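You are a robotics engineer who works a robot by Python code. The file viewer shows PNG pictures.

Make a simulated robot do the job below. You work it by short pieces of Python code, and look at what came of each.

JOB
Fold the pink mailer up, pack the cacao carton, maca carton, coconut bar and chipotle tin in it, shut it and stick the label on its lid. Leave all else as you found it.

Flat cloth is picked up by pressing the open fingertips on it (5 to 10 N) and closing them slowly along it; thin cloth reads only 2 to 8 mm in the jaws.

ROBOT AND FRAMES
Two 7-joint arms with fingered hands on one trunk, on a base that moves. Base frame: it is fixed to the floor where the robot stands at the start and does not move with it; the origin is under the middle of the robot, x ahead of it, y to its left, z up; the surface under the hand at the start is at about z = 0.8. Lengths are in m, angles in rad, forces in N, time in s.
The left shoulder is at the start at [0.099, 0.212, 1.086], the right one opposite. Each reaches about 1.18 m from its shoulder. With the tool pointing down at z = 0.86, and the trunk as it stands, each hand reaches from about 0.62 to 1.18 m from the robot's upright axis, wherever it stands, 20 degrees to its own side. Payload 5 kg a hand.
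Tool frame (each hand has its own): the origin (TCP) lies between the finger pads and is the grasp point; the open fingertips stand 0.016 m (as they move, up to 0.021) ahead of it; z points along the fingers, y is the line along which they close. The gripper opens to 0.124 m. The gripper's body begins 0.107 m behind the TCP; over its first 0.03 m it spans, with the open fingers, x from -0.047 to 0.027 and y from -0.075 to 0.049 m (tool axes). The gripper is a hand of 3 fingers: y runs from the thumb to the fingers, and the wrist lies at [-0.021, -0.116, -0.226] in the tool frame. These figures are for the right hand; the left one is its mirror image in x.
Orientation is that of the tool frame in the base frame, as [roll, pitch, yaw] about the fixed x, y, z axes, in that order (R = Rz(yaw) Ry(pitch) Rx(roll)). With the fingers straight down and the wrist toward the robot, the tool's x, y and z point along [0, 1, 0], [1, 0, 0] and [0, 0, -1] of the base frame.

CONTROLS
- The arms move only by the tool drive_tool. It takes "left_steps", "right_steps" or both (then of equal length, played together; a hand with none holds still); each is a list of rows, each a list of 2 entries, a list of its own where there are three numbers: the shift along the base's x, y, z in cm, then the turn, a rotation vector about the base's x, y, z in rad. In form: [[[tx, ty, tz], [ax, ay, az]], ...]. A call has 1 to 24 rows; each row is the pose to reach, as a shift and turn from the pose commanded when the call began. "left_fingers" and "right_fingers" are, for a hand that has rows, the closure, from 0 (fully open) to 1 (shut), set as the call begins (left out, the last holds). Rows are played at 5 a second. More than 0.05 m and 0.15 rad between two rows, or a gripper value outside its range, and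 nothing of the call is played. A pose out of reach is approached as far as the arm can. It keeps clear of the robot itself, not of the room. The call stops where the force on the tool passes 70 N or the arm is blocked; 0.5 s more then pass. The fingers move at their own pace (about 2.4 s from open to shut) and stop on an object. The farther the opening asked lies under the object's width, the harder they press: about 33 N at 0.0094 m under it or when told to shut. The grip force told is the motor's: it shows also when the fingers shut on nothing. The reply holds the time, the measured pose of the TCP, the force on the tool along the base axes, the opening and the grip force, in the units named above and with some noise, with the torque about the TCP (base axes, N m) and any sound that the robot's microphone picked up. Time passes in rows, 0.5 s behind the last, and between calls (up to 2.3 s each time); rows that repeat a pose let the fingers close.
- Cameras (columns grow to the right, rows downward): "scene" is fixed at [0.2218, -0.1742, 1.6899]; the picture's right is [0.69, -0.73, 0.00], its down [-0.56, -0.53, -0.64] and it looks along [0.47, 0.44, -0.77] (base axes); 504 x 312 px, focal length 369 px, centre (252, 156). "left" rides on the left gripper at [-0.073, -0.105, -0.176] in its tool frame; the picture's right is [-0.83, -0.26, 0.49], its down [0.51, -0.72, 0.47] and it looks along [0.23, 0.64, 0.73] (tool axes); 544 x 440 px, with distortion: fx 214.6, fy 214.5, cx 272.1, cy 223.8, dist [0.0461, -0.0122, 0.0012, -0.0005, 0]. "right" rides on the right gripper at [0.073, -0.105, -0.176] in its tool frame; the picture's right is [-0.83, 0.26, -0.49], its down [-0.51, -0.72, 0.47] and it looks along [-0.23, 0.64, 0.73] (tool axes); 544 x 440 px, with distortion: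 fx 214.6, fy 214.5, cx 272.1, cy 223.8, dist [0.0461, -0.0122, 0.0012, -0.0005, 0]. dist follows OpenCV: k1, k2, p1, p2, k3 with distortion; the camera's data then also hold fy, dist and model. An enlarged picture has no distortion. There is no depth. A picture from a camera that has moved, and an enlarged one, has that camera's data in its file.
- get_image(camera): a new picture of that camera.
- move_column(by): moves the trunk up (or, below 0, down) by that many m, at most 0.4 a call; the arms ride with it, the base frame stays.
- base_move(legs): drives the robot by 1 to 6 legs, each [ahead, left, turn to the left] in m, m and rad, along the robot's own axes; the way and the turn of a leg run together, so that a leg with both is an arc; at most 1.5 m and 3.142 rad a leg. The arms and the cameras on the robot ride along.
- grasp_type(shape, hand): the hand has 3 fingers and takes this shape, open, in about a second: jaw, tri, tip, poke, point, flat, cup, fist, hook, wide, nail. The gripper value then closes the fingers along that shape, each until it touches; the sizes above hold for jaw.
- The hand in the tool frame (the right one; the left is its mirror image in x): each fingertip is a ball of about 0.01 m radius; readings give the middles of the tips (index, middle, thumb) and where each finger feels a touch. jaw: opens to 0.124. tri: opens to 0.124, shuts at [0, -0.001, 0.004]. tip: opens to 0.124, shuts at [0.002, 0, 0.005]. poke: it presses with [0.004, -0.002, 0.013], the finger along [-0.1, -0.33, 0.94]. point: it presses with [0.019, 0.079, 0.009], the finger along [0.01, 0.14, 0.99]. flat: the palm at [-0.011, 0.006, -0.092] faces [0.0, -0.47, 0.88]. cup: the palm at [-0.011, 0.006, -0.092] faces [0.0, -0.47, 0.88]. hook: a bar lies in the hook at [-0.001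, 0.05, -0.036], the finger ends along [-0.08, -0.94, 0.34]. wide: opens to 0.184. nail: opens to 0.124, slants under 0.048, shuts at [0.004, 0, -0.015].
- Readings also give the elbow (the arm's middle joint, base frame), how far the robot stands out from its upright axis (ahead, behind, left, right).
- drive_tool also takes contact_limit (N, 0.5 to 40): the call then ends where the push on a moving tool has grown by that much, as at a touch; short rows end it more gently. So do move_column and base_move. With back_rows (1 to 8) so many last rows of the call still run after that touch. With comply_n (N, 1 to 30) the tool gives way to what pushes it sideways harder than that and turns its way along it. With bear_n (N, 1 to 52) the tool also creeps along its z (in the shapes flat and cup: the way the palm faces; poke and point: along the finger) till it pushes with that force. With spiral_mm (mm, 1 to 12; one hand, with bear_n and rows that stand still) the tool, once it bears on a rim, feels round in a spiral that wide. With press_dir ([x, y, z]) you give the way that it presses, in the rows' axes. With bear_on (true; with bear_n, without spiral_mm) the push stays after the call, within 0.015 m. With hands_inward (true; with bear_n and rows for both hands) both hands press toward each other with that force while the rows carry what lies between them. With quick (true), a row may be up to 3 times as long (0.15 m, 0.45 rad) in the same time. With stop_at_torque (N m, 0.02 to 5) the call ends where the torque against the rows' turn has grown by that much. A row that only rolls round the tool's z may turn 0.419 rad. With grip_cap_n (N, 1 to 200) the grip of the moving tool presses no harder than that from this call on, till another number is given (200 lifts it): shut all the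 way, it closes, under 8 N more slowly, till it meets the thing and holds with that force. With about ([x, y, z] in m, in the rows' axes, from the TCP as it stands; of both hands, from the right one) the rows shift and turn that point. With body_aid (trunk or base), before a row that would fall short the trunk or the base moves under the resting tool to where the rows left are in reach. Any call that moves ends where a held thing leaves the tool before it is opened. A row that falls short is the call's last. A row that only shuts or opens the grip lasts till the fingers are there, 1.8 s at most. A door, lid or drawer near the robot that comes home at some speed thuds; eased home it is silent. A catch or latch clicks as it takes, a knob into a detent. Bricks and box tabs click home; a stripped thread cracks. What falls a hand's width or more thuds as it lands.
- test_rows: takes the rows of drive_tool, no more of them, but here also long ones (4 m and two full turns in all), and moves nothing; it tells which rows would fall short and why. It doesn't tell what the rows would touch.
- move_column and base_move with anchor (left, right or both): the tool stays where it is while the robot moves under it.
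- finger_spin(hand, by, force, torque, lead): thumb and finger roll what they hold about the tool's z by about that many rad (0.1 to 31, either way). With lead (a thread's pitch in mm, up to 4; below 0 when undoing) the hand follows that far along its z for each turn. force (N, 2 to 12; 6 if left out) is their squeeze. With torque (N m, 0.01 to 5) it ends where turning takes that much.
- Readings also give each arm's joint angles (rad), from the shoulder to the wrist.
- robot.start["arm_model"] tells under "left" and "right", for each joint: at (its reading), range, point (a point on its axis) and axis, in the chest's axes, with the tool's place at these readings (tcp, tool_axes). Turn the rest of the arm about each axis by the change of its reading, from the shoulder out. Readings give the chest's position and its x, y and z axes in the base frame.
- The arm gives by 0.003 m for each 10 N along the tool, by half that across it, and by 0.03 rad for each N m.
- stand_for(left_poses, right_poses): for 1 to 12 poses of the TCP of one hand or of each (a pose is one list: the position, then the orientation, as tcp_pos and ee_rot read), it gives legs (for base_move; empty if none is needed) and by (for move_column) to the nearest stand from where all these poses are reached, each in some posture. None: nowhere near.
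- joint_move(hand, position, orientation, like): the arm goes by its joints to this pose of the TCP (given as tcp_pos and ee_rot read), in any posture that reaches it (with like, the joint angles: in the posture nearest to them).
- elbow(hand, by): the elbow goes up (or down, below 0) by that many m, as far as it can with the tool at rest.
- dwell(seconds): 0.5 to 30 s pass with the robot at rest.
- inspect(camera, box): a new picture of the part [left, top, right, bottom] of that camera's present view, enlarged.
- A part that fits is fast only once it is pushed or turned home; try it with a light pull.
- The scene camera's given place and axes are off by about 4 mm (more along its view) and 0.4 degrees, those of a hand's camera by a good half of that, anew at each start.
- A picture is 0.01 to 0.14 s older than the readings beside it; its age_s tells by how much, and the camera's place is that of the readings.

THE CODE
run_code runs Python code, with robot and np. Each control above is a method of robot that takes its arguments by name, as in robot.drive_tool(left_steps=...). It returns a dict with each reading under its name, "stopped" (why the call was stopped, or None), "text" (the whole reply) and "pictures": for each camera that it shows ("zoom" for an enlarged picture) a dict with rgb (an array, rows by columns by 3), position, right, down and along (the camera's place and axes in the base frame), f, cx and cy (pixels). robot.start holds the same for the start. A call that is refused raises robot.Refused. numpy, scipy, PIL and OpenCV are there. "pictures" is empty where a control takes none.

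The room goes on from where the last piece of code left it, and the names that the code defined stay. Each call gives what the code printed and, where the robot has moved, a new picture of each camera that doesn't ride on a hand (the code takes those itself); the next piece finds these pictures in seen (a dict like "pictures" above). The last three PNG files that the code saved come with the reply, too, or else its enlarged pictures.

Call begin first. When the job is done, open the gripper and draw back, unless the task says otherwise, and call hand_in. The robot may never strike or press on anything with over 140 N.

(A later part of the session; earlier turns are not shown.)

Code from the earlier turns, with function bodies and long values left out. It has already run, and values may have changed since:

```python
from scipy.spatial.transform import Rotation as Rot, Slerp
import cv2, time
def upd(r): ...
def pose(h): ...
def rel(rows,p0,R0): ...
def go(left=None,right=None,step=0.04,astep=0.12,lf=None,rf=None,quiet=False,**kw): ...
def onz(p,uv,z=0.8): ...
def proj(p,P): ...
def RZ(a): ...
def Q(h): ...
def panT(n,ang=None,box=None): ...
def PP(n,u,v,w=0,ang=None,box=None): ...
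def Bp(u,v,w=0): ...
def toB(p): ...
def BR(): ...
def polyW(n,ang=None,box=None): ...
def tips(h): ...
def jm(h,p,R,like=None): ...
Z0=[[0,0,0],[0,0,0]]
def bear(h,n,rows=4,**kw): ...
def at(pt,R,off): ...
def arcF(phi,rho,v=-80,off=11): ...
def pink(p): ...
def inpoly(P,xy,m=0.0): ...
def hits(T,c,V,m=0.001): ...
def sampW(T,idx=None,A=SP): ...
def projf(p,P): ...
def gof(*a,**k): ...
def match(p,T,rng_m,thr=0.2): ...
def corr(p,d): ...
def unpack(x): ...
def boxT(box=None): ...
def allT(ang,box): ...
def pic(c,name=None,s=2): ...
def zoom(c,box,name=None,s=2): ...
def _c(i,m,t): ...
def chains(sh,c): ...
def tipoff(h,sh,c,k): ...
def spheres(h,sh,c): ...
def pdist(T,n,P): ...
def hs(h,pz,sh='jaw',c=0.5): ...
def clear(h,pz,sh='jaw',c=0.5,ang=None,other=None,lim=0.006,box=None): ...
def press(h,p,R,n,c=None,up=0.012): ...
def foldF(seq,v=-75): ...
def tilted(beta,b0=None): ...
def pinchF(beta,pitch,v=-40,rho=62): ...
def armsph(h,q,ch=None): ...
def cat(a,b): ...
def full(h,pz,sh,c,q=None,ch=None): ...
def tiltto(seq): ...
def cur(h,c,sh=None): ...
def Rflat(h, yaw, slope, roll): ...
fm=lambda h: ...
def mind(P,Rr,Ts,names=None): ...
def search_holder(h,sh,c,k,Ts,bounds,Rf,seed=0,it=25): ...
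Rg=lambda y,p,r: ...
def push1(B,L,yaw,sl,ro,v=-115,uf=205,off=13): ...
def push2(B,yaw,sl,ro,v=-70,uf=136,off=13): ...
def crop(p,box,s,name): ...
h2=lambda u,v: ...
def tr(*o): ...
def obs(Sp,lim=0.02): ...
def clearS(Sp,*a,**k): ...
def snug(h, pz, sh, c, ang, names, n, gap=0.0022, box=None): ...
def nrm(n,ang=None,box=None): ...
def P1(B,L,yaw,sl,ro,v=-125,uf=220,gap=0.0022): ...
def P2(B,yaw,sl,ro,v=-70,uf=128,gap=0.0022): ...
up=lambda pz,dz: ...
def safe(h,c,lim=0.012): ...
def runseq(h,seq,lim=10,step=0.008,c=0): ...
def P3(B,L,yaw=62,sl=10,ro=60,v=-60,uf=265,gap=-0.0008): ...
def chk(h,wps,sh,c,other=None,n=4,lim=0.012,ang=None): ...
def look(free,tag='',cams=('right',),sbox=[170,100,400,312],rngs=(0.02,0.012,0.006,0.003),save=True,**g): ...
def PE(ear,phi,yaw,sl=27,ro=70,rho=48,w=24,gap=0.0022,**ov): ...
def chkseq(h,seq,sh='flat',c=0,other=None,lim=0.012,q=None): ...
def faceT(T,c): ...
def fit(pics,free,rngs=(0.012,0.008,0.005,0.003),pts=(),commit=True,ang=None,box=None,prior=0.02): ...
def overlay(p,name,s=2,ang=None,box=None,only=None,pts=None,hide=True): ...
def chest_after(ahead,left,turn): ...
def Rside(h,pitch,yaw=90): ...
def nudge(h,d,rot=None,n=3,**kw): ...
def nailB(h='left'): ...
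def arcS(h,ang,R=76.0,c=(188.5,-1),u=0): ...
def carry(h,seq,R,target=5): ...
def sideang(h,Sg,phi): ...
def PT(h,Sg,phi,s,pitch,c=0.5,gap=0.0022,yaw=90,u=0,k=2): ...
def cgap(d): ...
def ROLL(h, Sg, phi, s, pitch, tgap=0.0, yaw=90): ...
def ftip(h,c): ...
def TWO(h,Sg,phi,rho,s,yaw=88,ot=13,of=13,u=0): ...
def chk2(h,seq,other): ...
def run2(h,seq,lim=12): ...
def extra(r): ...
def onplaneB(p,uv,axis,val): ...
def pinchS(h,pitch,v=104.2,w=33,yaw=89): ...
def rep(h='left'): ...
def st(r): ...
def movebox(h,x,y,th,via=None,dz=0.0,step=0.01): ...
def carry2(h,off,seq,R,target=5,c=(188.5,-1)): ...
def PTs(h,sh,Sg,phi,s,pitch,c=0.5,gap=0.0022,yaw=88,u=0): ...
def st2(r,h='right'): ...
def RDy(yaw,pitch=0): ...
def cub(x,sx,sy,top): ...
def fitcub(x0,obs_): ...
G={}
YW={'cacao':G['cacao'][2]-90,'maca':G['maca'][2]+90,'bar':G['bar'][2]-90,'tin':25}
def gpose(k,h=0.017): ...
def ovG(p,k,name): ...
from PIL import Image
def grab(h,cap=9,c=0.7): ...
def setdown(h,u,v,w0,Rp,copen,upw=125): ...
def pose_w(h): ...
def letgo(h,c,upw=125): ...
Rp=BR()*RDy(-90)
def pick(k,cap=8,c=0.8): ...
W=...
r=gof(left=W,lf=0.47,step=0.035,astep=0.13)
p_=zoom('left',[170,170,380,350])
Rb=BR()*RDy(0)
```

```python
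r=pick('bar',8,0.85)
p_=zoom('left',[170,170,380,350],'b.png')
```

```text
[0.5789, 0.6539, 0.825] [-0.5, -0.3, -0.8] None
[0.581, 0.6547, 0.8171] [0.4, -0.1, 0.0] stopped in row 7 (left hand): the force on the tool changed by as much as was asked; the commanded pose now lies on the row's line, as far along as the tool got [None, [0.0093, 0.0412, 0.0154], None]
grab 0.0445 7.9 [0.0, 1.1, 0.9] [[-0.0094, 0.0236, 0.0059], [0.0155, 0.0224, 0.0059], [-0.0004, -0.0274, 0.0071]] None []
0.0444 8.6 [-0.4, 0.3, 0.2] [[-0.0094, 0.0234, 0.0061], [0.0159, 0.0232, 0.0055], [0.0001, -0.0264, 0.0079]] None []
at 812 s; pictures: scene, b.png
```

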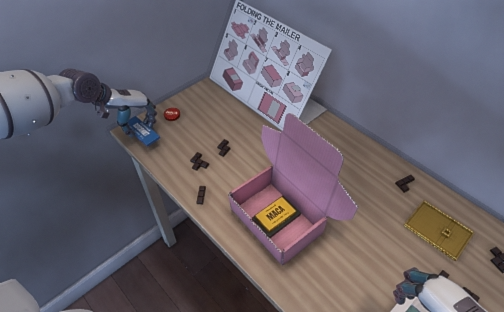

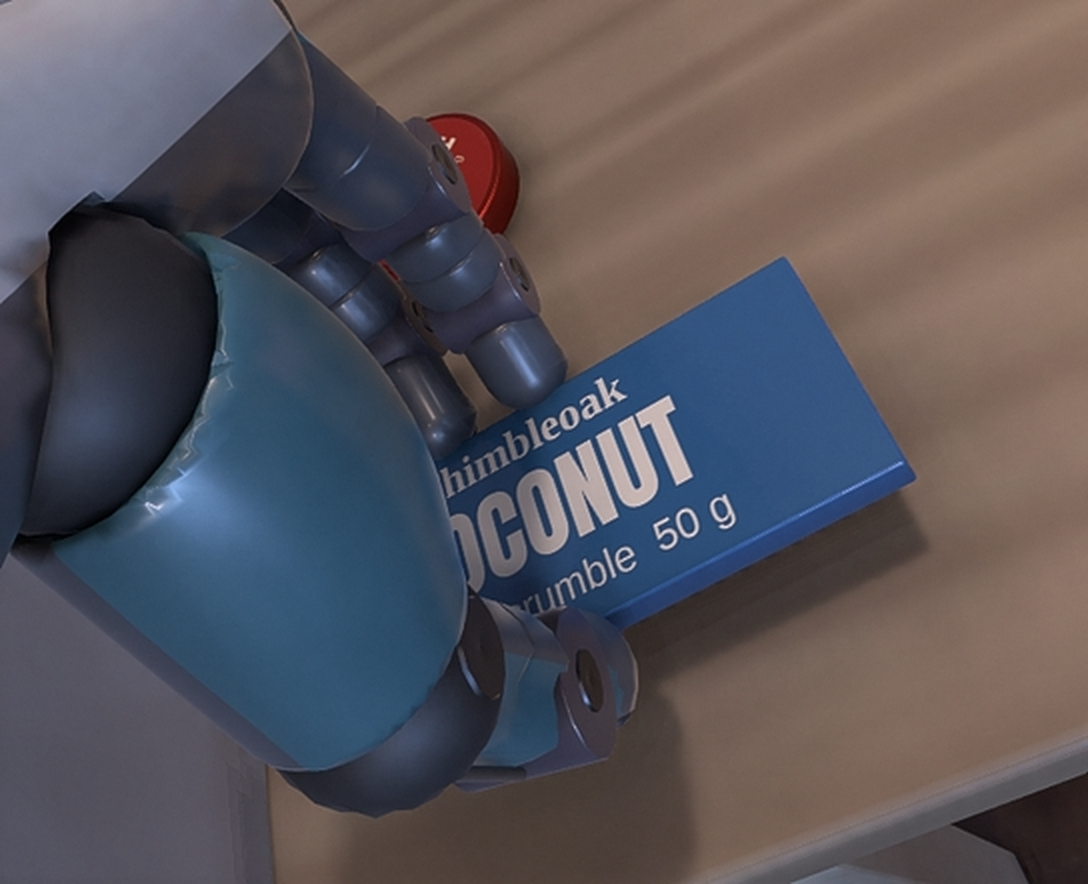

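```python
W=[gpose('bar',0.08),(np.array([0.60,0.42,0.925]),RDy(-5)),(Bp(-30,130,122),Rb),(Bp(-10,0,120),Rb)]
chk('left',W,'jaw',0.64,n=2,lim=0.02)
r=go(left=W,step=0.02,astep=0.08); print(r['left_elbow'],extra(r))
if not r['stopped'] and r['left_grip_width']>0.04:
    r=setdown('left',-6,0,26,Rb,0.53)
    if r['stopped'] and pose_w('left')<50: r=letgo('left',0.53)
pl=pic('left','b.png'); pz=zoom('scene',[210,130,370,280],'a.png')
```

```text
[-133.  503.   61.]   #  m0.64
[-133.  503.   77.]   #  m0.63
[-106.  389.  100.]   #  m0.57
[-79. 275. 122.]   #  m0.45
[-55. 202. 122.]   #  m0.38
[-30. 130. 122.]   #  m0.32
[-20.  65. 121.]   #  m0.27
[-10.   0. 120.]   #  m0.24
t 816.9 stopped: stopped in row 22 (left hand): the held thing left the tool; the commanded pose is now the measured one
  left [0.6197, 0.3106, 0.9235] [3.14, 0.0, 1.446] F [-0.8, 0.3, -0.6] w 0.0251 g 1.1
   * left joints allow a turn about the tool's z of: [3.491, -2.618]
   * stopped in row 22 (left hand): the held thing left the tool; the commanded pose is now the measured one
[0.1355, 0.5841, 1.1898] ['stopped in row 22 (left hand): the held thing left the tool; the commanded pose is now the measured one']
at 817 s; pictures: scene, b.png, a.png
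```

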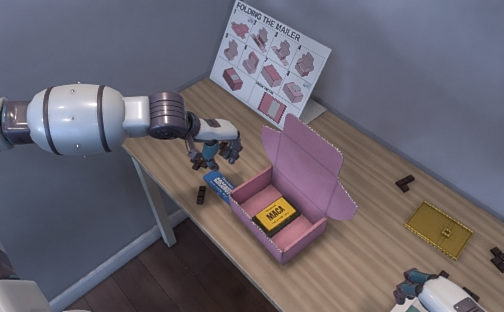

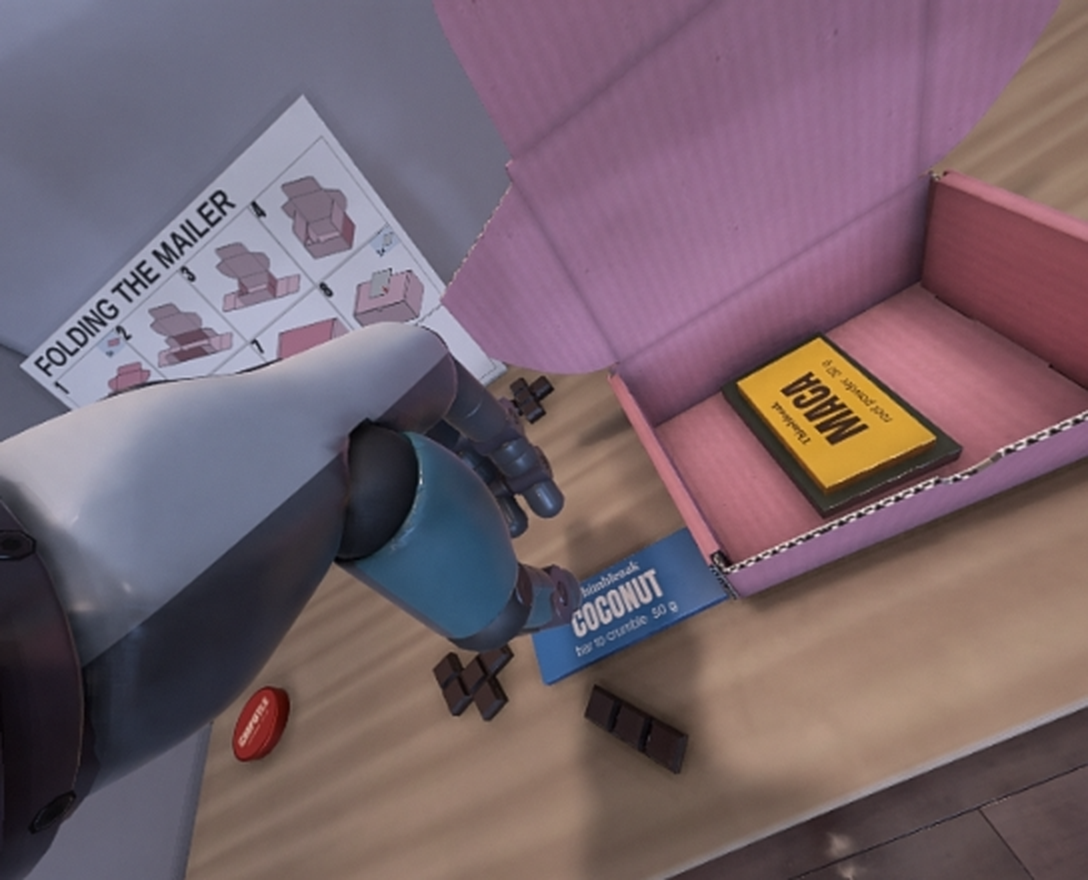

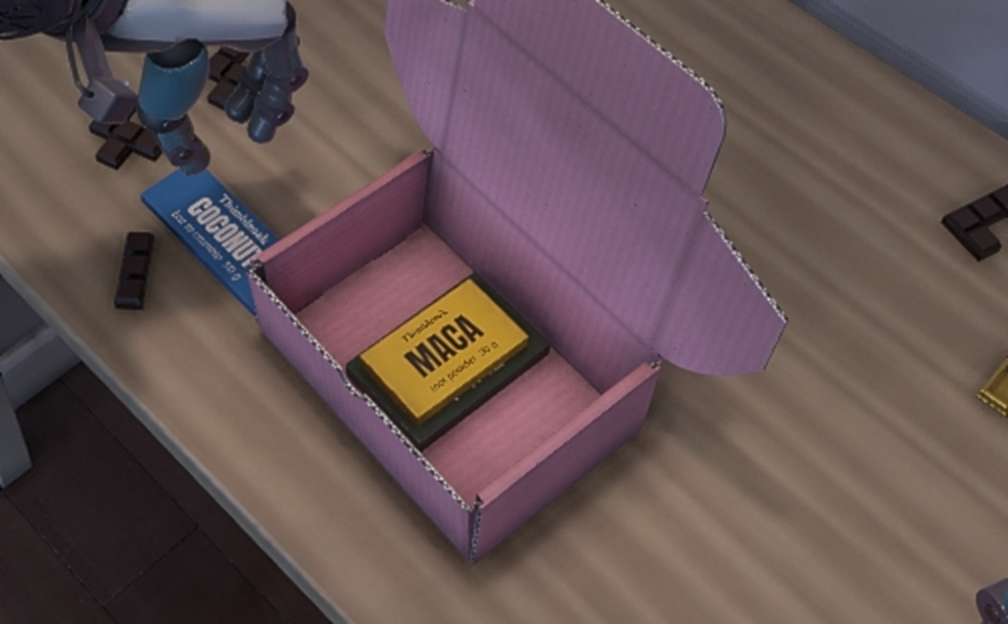

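```python
r=gof(left=(np.array([0.60,0.40,0.95]),RDy(-5)),lf=0.5,step=0.03,quiet=True)
pl=zoom('left',[230,180,430,360],'b.png'); pz=zoom('scene',[180,140,270,220],'a.png')
```

```text
at 818 s; pictures: scene, b.png, a.png
```

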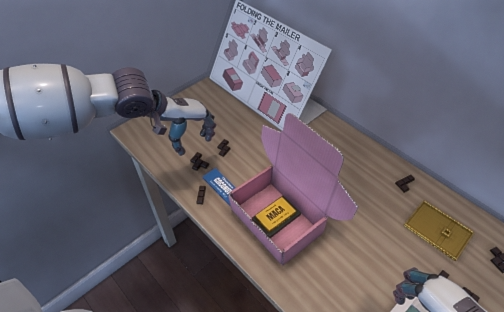

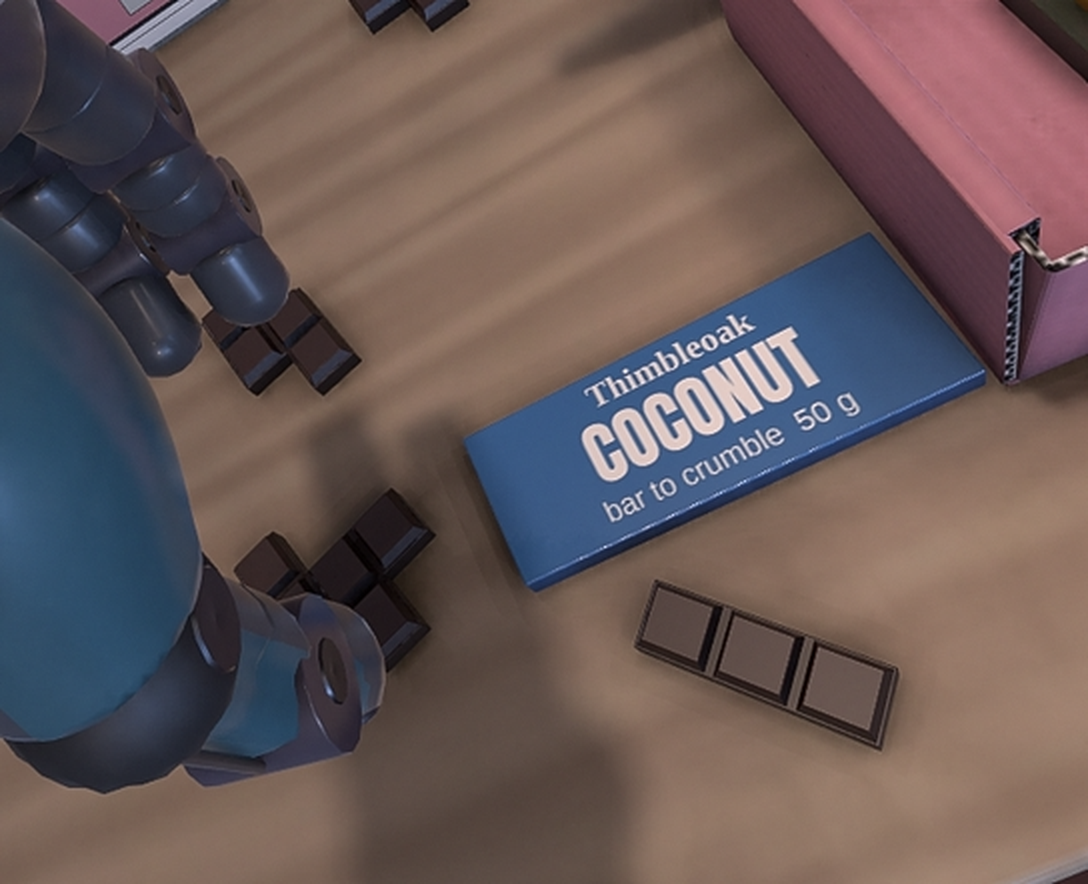

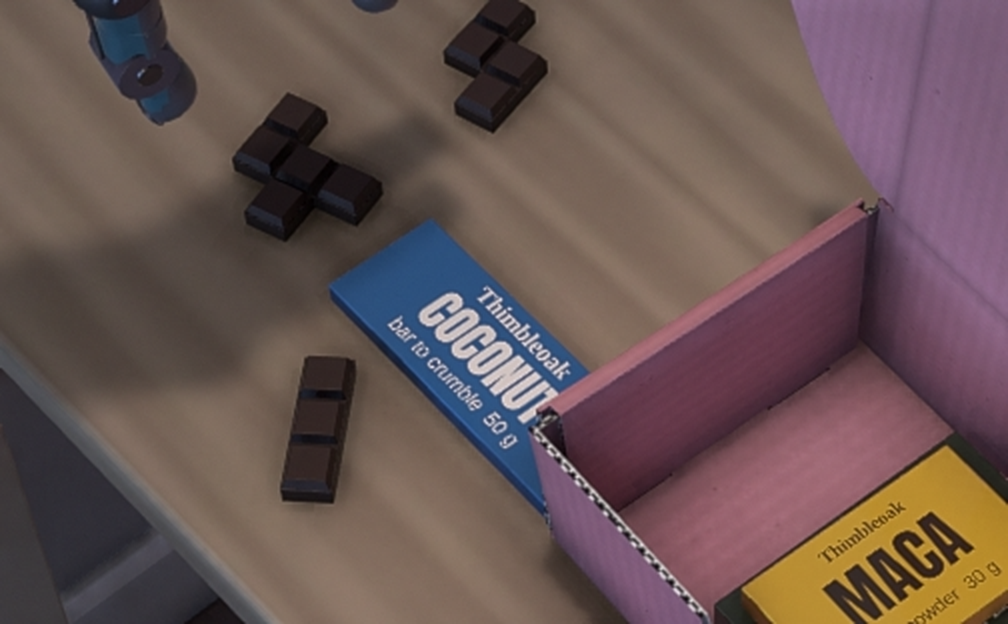

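```python
G['bar']=fitcub([0.615,0.32,83,0.1355,0.049,0.01],[(pl,1,1,1,(527,582)),(pl,1,-1,1,(463,438)),(pl,-1,-1,1,(870,233)),(pl,-1,1,1,(985,372)),(pl,1,1,0,(536,592)),(pl,-1,1,0,(985,386)),(pz,1,1,1,(329,286)),(pz,1,-1,1,(431,220)),(pz,1,1,0,(332,301))])
ch=onz(pl,[h2(657,580),h2(899,670),h2(882,749),h2(636,649)],0.802); print(ch)
YW['bar']=G['bar'][2]-90
g=G['bar']; pz_=gpose('bar',0.015); P_,R_,N_=hs('left',pz_,'jaw',0.5)
m=(P_[:,2]-R_<0.815)
pts=np.array([ch[i]+(ch[(i+1)%4]-ch[i])*f for i in range(4) for f in np.linspace(0,1,30)])
d=np.linalg.norm(P_[m][:,None,:2]-pts[None,:,:2],axis=2).min(1)-R_[m]; print(N_[m][d.argmin()],d.min())
print(clearS((P_,R_,N_),lim=0.03))
```

```text
[ 0.6133  0.3178 83.4313  0.1346  0.0494  0.0101] res 1.5 [[-0.9, -0.7], [0.1, -1.2], [0.3, -0.2], [-0.2, -0.0], [-0.5, -1.5], [-0.3, -0.1], [-1.3, 0.9], [-0.6, 1.0], [-1.4, 1.2]]
[[0.5799 0.3554 0.802 ]
 [0.5333 0.3174 0.802 ]
 [0.5208 0.332  0.802 ]
 [0.5672 0.3706 0.802 ]]
t2 0.006745729798408795
table:iT -1  # ch1:tT -10
at 818 s; pictures: none, as the robot has not moved
```

```python
g=G['bar']; Rg=RDy(YW['bar'],2.0); pg_=np.array([g[0],g[1],0.799])+RZ(YW['bar']).apply([0.002,-0.001,0])
r=go(left=[(pg_+[0,0,0.07],Rg),(pg_+[0,0,0.03],Rg)],lf=0.5,step=0.012,quiet=True); print(r['left_tcp_pos'],r['left_wrist_force'])
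r=go(left=(pg_+[0,0,0.010],Rg),step=0.002,contact_limit=2.0,quiet=True); print(r['left_tcp_pos'],r['left_wrist_force'],r.get('left_touch'))
r=upd(robot.drive_tool(left_steps=[Z0]*6,bear_n=6)); print(r['left_tcp_pos'],r['left_wrist_force'],r.get('left_touch'),np.round(tips('left'),4))
pl=zoom('left',[170,170,380,350],'b.png')
```

```text
[0.6151, 0.3166, 0.828] [0.6, 0.2, 0.2]
[0.6147, 0.3178, 0.8176] [0.8, 0.3, 1.0] [None, None, [-0.0054, -0.0472, 0.0157]]
[0.6147, 0.3178, 0.8172] [0.2, 1.0, 4.9] [None, None, [-0.0049, -0.0473, 0.0158]] [[0.6542 0.3043 0.8136]
 [0.6572 0.3292 0.8135]
 [0.573  0.3229 0.8134]]
at 825 s; pictures: scene, b.png
```

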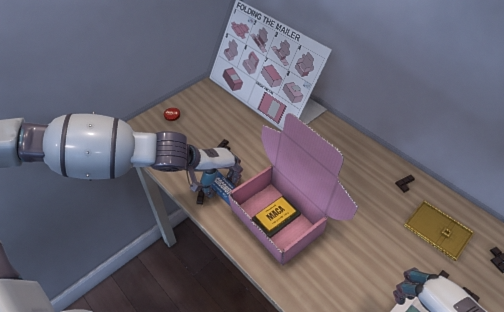

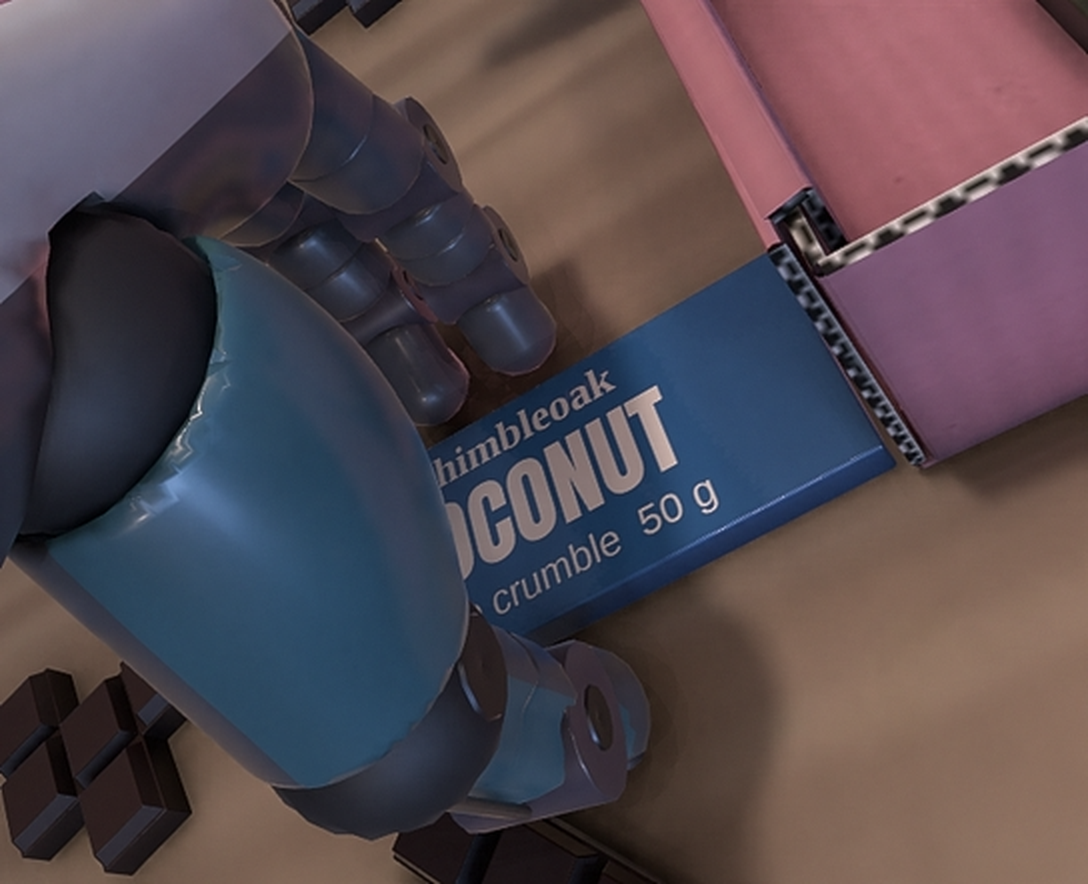

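```python
r=upd(robot.drive_tool(left_steps=[Z0]*6,bear_n=12)); print(r['left_tcp_pos'],r['left_wrist_force'],r.get('left_touch'),np.round(tips('left'),4)[:,2])
r=upd(robot.drive_tool(left_steps=[Z0]*8,left_fingers=0.8,grip_cap_n=6,bear_n=10)); print(r['left_tcp_pos'],r['left_grip_width'],r['left_grasp_force'],r['left_wrist_force'],r.get('left_touch'),np.round(tips('left'),4)[:,2])
r=nudge('left',[0,0.003,0.014],n=5); print(r['left_tcp_pos'],r['left_grip_width'],r['left_grasp_force'],r['left_wrist_force'],r.get('left_touch'),r['left_fingertips'],r['stopped'])
r=upd(robot.dwell(seconds=3)); print(r['left_grip_width'],r['left_grasp_force'],r['left_mean force'],r.get('left_touch'),r['left_fingertips'])
pl=zoom('left',[170,170,380,350],'b.png')
```

```text
[0.6151, 0.3177, 0.8172] [0.7, 0.8, 10.8] [None, None, [-0.0049, -0.047, 0.0159]] [0.8134 0.8132 0.813 ]
[0.6145, 0.3179, 0.8172] 0.0425 6.3 [-2.3, 0.1, 8.7] [[-0.0088, 0.02, 0.0083], [0.016, 0.0191, 0.0082], [-0.0026, -0.0386, 0.0129]] [0.8131 0.8126 0.8121]
[0.6149, 0.3203, 0.8259] 0.0386 6.1 [0.9, -0.5, -0.6] [[-0.0134, 0.0239, 0.0146], [0.0218, 0.0225, 0.0156], [0.0003, -0.0255, 0.0064]] [[-0.0091, 0.0237, 0.0045], [0.0158, 0.0277, 0.0054], [-0.0001, -0.0343, 0.0033]] None
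0.0374 6.2 [0.04, -0.05, -0.49] [[-0.0143, 0.0241, 0.0168], [0.016, 0.0233, 0.0163], [0.0003, -0.0244, 0.0059]] [[-0.0091, 0.0237, 0.0045], [0.0149, 0.0258, 0.0055], [-0.0019, -0.0326, 0.004]]
at 833 s; pictures: scene, b.png
```

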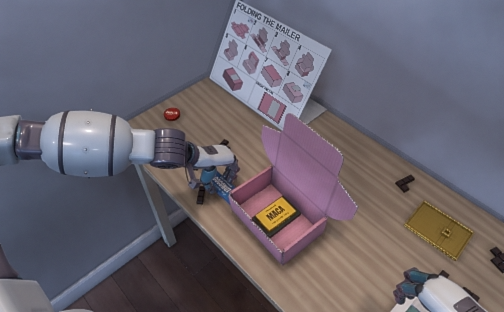

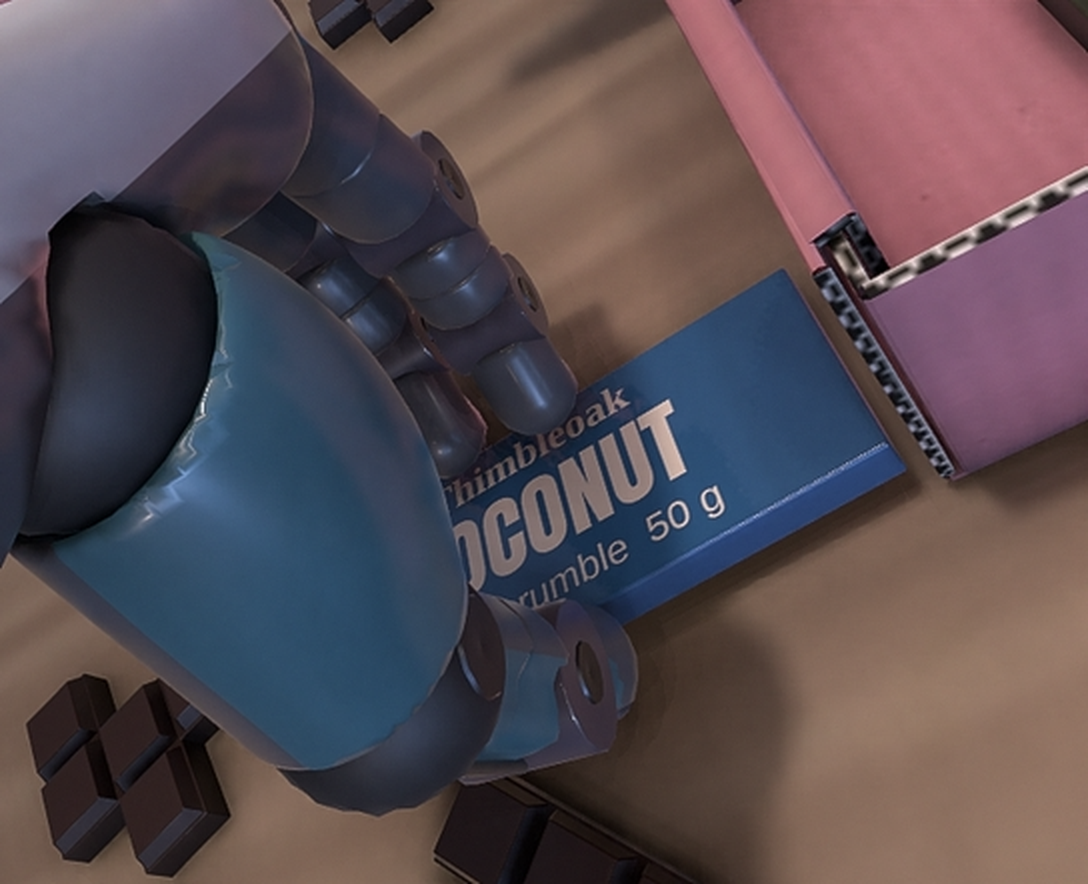

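```python
r=upd(robot.drive_tool(left_steps=[Z0]*3,left_fingers=0.5)); print(r['left_grip_width'],r['left_wrist_force'],r.get('left_touch'),extra(r))
r=nudge('left',[0,0,0.02],n=3)
pl=zoom('left',[170,170,380,350]); ovG(pl,'bar','b.png')
pz=zoom('scene',[180,140,270,220]); ovG(pz,'bar','a.png')
```

```text
0.062 [0.4, -0.5, -0.7] None []
at 836 s; pictures: scene, b.png, a.png
```

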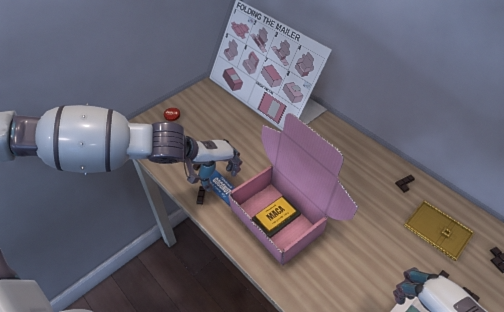

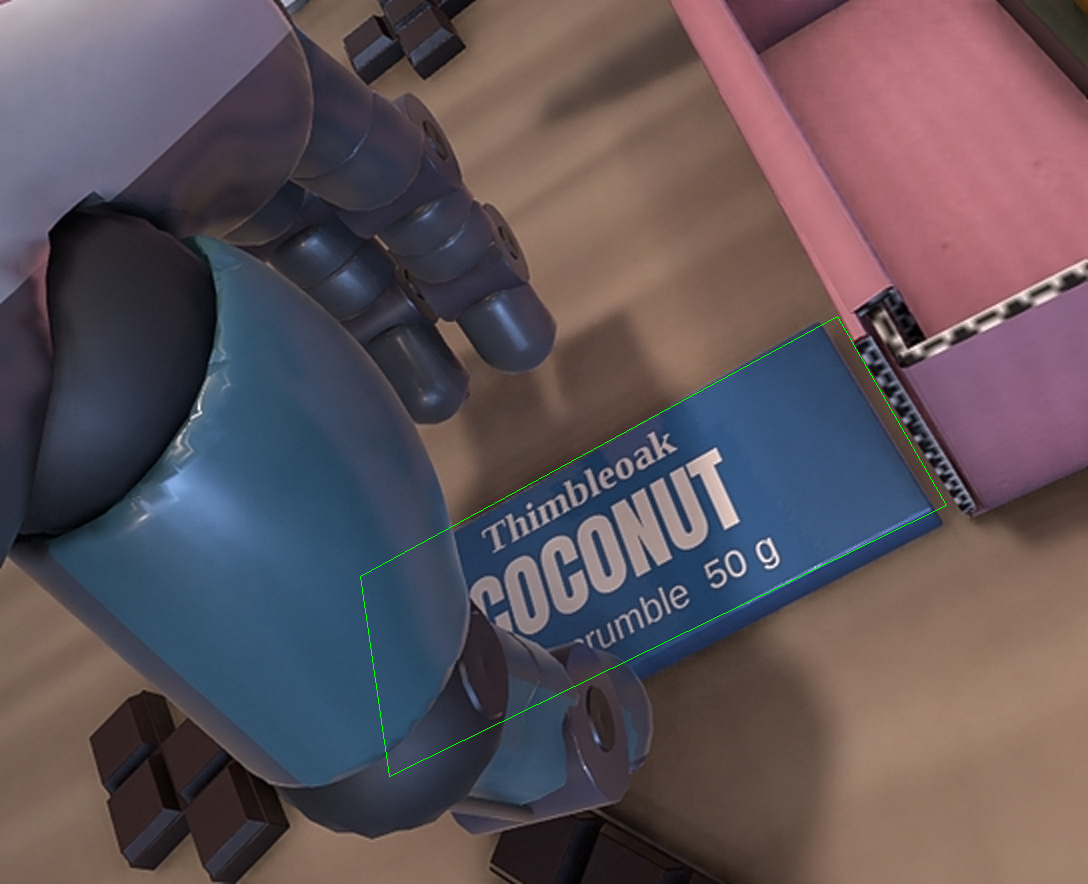

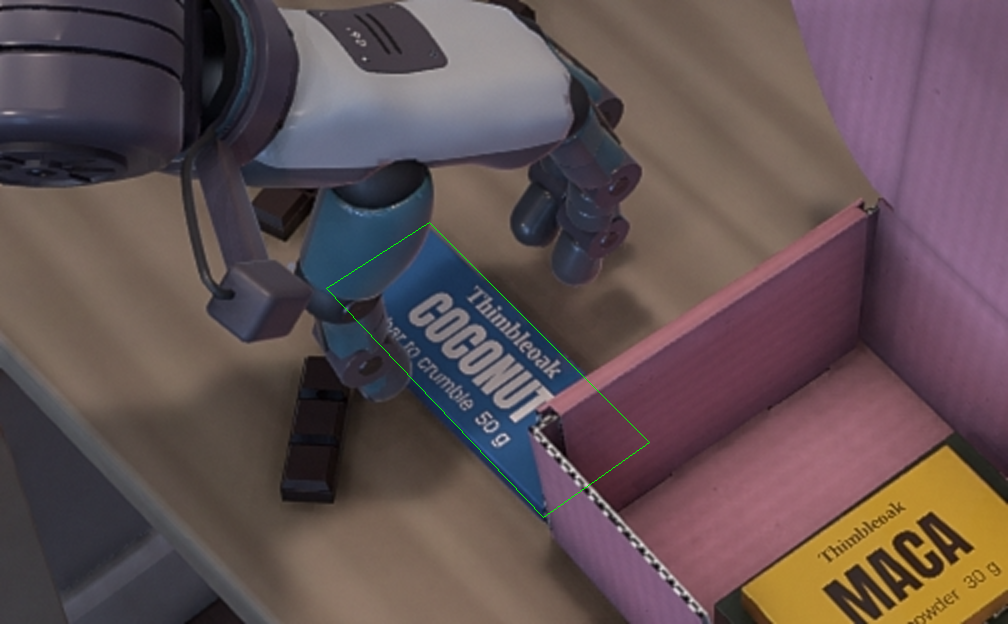

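```python
G['bar'][1]+=0.003
g=G['bar']; Rg=RDy(YW['bar'],0.4); pg_=np.array([g[0],g[1],0.799])+RZ(YW['bar']).apply([0.001,-0.002,0])
r=go(left=(pg_+[0,0,0.034],Rg),lf=0.54,step=0.012,quiet=True); print(r['left_tcp_pos'],r['left_grip_width'])
r=go(left=(pg_+[0,0,0.010],Rg),step=0.002,contact_limit=2.0,quiet=True); print(r['left_tcp_pos'],r['left_wrist_force'],r.get('left_touch'))
r=upd(robot.drive_tool(left_steps=[Z0]*8,bear_n=6)); print(r['left_tcp_pos'],r['left_wrist_force'],r.get('left_touch'),np.round(tips('left'),4)[:,2])
r=upd(robot.drive_tool(left_steps=[Z0]*8,left_fingers=0.8,grip_cap_n=8,bear_n=5)); print(r['left_tcp_pos'],r['left_grip_width'],r['left_grasp_force'],r['left_wrist_force'],r.get('left_touch'),r['left_fingertips'])
r=nudge('left',[0,0,0.014],n=6); print(r['left_tcp_pos'],r['left_grip_width'],r['left_grasp_force'],r['left_wrist_force'],r.get('left_touch'),r['left_fingertips'],r['stopped'])
for i in range(2):
    r=upd(robot.dwell(seconds=3)); print(r['left_grip_width'],r['left_grasp_force'],r['left_mean force'],r.get('left_touch'),r['left_fingertips'])
pl=zoom('left',[170,170,380,350],'b.png')
```

```text
[0.6117, 0.3188, 0.8325] 0.0562
[0.6148, 0.318, 0.8166] [-0.5, 0.2, 0.0] [None, None, [-0.005, -0.0451, 0.0154]]
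[0.615, 0.3175, 0.8159] [1.0, -0.1, 6.2] [None, [0.0099, 0.0361, 0.0156], [-0.0053, -0.0431, 0.0162]] [0.8106 0.8109 0.8136]
[0.6147, 0.318, 0.8163] 0.0431 7.8 [-1.4, -1.3, 5.2] [[-0.008, 0.0227, 0.0059], [0.0148, 0.0218, 0.0066], [-0.002, -0.0322, 0.0089]] [[-0.0102, 0.0301, 0.0056], [0.0159, 0.03, 0.0044], [-0.0007, -0.035, 0.0038]]
[0.6154, 0.3185, 0.8273] 0.0418 8.1 [-0.3, -0.2, 0.2] [[-0.0089, 0.0237, 0.0068], [0.0158, 0.023, 0.0073], [0.0012, -0.0269, 0.0072]] [[-0.0102, 0.0301, 0.0056], [0.0159, 0.03, 0.0044], [0.0015, -0.0356, 0.0034]] None
0.0428 7.8 [0.03, 0.01, -0.45] [[-0.0087, 0.0232, 0.0073], [0.0149, 0.0219, 0.0064], [0.0005, -0.027, 0.0065]] [[-0.0081, 0.0308, 0.0045], [0.0159, 0.03, 0.0044], [-0.0004, -0.0345, 0.0039]]
0.0418 8.5 [-0.01, -0.14, -0.37] [[-0.0079, 0.0228, 0.007], [0.0169, 0.023, 0.0072], [0.0018, -0.0268, 0.007]] [[-0.0076, 0.0305, 0.0053], [0.0159, 0.03, 0.0044], [0.0016, -0.0352, 0.0044]]
at 851 s; pictures: scene, b.png
```

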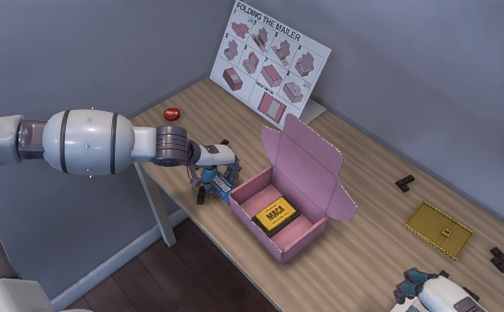

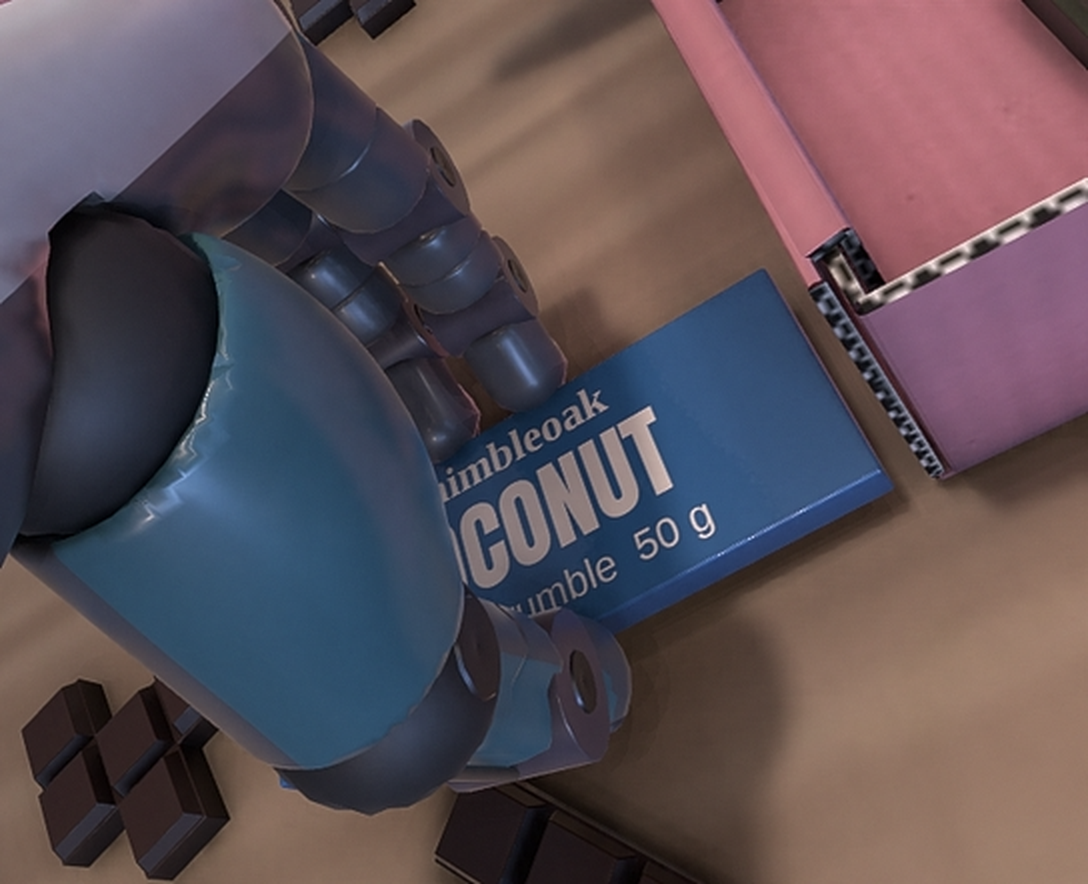

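```python
p0,R0=pose('left'); b0=toB(p0); print(b0)
Rb=BR()*RDy(0,0.4)
from scipy.spatial.transform import Slerp
def smooth(t): return t*t*(3-2*t)
rows=[]; N=24; sl=Slerp([0,1],Rot.concatenate([R0,Rb]))
for i in range(1,N+1):
    t=i/N
    w=b0[2]+(108-b0[2])*smooth(min(1,t/0.42))-(108-62)*smooth(max(0,(t-0.8)/0.2))
    s=smooth(np.clip((t-0.36)/0.5,0,1))
    v=(b0[1]+3*min(1,t/0.15))*(1-s); u=b0[0]+(-7-b0[0])*s
    rows.append((Bp(u,v,w),sl(s)))
for pz_ in rows[::2]: print(np.round(toB(pz_[0])),clearS(hs('left',pz_,'jaw',0.64),lim=0.012))
```

```text
[-49.8116 176.8604  25.0746]
[-50. 178.  27.]   # ch1:tT 3
[-50. 179.  43.]   # ch1:tT 18
[-50. 180.  66.]   # 
[-50. 180.  90.]   # 
[-50. 179. 105.]   # 
[-45. 162. 108.]   # 
[-37. 126. 108.]   # 
[-26.  82. 108.]   # 
[-16.  40. 108.]   # 
[ -9.   9. 108.]   # 
[-7.  0. 93.]   # 
[-7.  0. 67.]   #
at 851 s; pictures: none, as the robot has not moved
```

```python
r=upd(robot.drive_tool(left_steps=rel(rows,p0,R0))); print(r['stopped'],r['left_grip_width'],r.get('left_touch'),r['left_wrist_force'],extra(r),np.round(toB(pose('left')[0])))
if not r['stopped'] and r['left_grip_width']>0.036:
    r=go(left=(Bp(-7,0,49),Rb),step=0.005,quiet=True)
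    r=go(left=(Bp(-7,0,36),Rb),step=0.002,contact_limit=2.5,quiet=True); print('down',np.round(toB(pose('left')[0]),1),r['left_wrist_force'],r['stopped'],r['left_grip_width'])
    r=letgo('left',0.54)
pl=pic('left','b.png'); pz=zoom('scene',[210,130,370,280],'a.png')
```

```text
None 0.0419 [[-0.007, 0.0229, 0.0064], [0.0145, 0.0224, 0.0075], [0.0009, -0.0271, 0.0072]] [0.1, -0.1, 0.1] [] [-8. -0. 63.]
down [-5.5 -0.9 49.7] [0.5, -0.1, 0.6] stopped in row 2 (left hand): the force on the tool changed by as much as was asked; the commanded pose now lies on the row's line, as far along as the tool got 0.0353
open 0.0565 [-0.1, -0.1, 0.4] None []
up [-0.1, -0.2, -0.3] None []
at 862 s; pictures: scene, b.png, a.png
```

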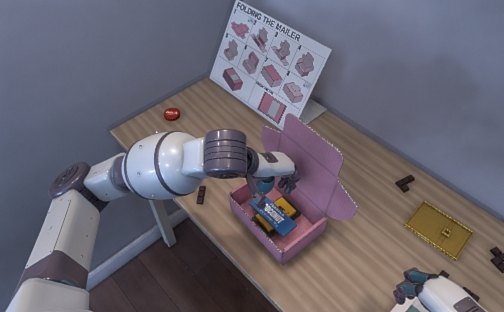

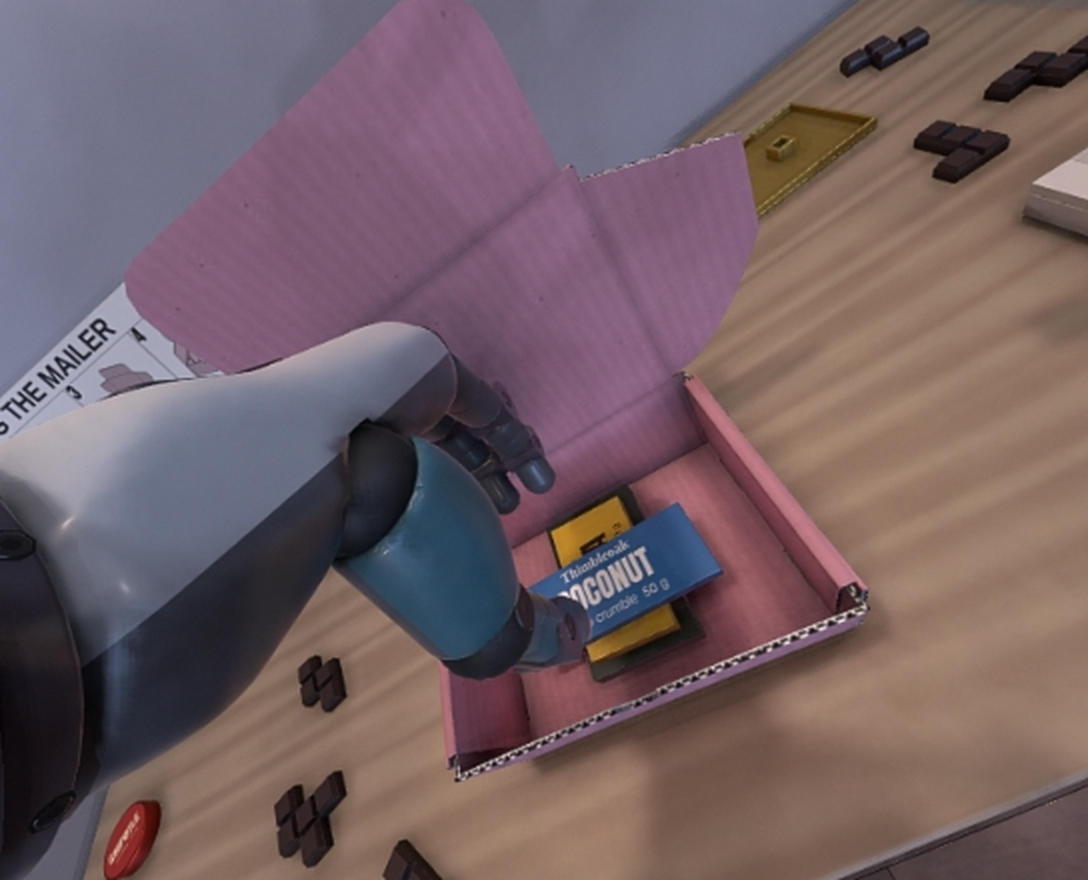

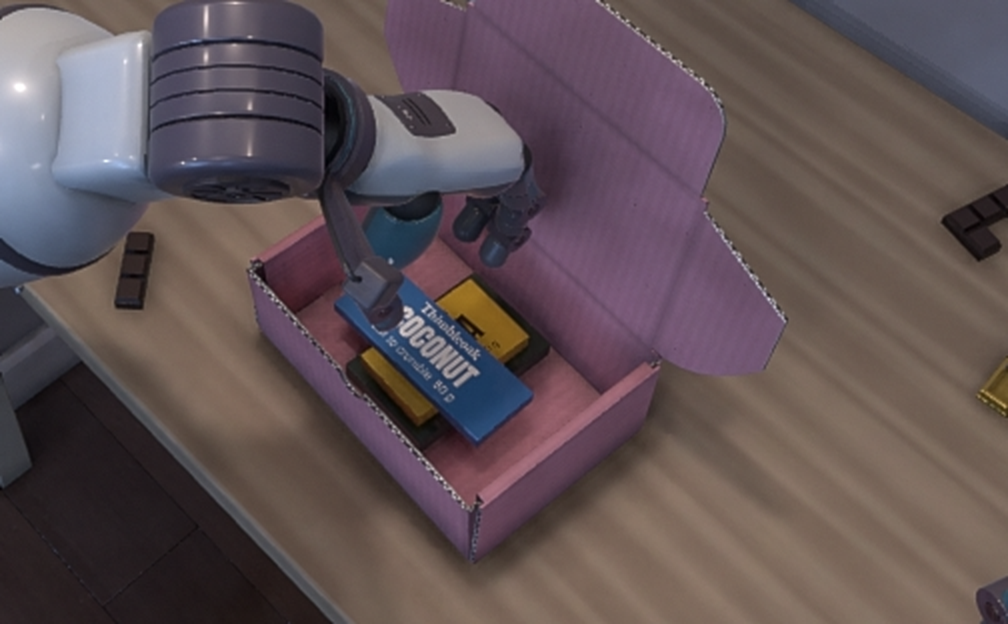

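```python
YW['tin']=15
def tinpose(h): 
    R=RDy(YW['tin'],0.4); return (np.array([G['tin'][0],G['tin'][1],0.799+h])-R.apply([0.003,0,0]),R)
W=[(Bp(-35,110,140),Rb),(np.array([0.62,0.45,0.94]),RDy(0)),tinpose(0.10),tinpose(0.06)]
r=gof(left=W,lf=0.4,step=0.035,astep=0.13); print(Q('left'),r['left_elbow'],obs(cur('left',0.4),0.04))
p_=zoom('left',[170,170,380,350])
im=np.ascontiguousarray(cv2.resize(p_['rgb'],None,fx=2,fy=2,interpolation=cv2.INTER_CUBIC)); a=np.linspace(0,6.283,40)
U=(proj(p_,np.c_[G['tin'][0]+0.028*np.cos(a),G['tin'][1]+0.028*np.sin(a),0.814+0*a])+0.25)*2; cv2.polylines(im,[np.round(U).astype(np.int32)],True,(0,255,0),1); Image.fromarray(im).save('b.png')
```

```text
t 866.0 stopped: None
  left [0.7059, 0.6636, 0.8576] [3.135, -0.007, 1.829] F [0.1, 0.2, -0.4] w 0.0708 g 0.1
   * left joints allow a turn about the tool's z of: [1.571, -1.571]
[ 0.691  1.271  0.298  1.422  1.112 -1.222  0.136] [0.1712, 0.5688, 0.964]
at 866 s; pictures: scene, b.png
```

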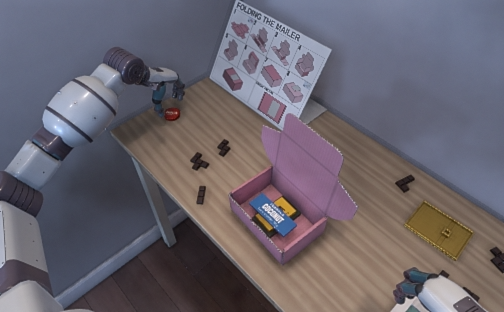

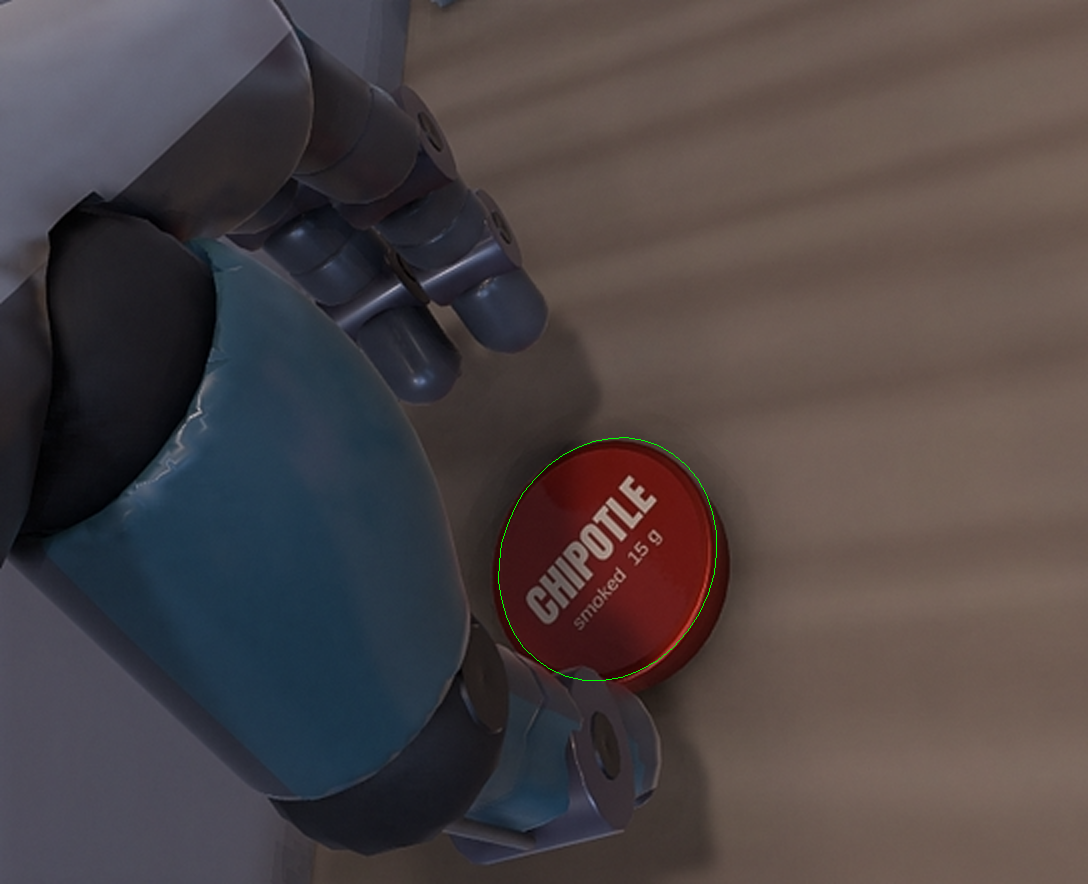

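```python
r=go(left=tinpose(0.026),step=0.008,quiet=True); print(r['left_tcp_pos'],r['left_wrist_force'],r['left_elbow'],obs(cur('left',0.4),0.03),clearS(cur('left',0.4),lim=0.03))
r=go(left=tinpose(0.010),step=0.002,contact_limit=2.0,quiet=True); print(r['left_tcp_pos'],r['left_wrist_force'],r.get('left_touch'))
r=upd(robot.drive_tool(left_steps=[Z0]*4,bear_n=3))
r=upd(robot.drive_tool(left_steps=[Z0]*8,left_fingers=0.8,grip_cap_n=7,bear_n=3)); print(r['left_tcp_pos'],r['left_grip_width'],r['left_grasp_force'],r['left_wrist_force'],r.get('left_touch'),r['left_fingertips'])
r=nudge('left',[0,0,0.02],n=6); print(r['left_tcp_pos'],r['left_grip_width'],r['left_grasp_force'],r['left_wrist_force'],r.get('left_touch'),r['left_fingertips'],r['stopped'])
pl=zoom('left',[170,170,380,350],'b.png')
```

```text
[0.7076, 0.6611, 0.8255] [0.2, 0.9, 0.5] [0.1665, 0.5617, 0.946]  table:mT 11  # 
[0.7076, 0.6609, 0.8157] [0.0, 0.3, 0.4] None
[0.7075, 0.6606, 0.816] 0.0488 6.8 [0.9, 0.1, 3.2] [[-0.007, 0.024, 0.0061], [0.0139, 0.0241, 0.0058], [-0.0012, -0.0347, 0.008]] [[-0.0088, 0.0309, 0.005], [0.0167, 0.0326, 0.004], [0.0005, -0.038, 0.0028]]
[0.7077, 0.6612, 0.8347] 0.0488 6.9 [-0.3, 0.2, -0.2] [[-0.0062, 0.024, 0.0059], [0.0139, 0.0241, 0.0062], [-0.0001, -0.0303, 0.0048]] [[-0.0088, 0.0309, 0.005], [0.0167, 0.0326, 0.004], [0.0005, -0.038, 0.0028]] None
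at 874 s; pictures: scene, b.png
```

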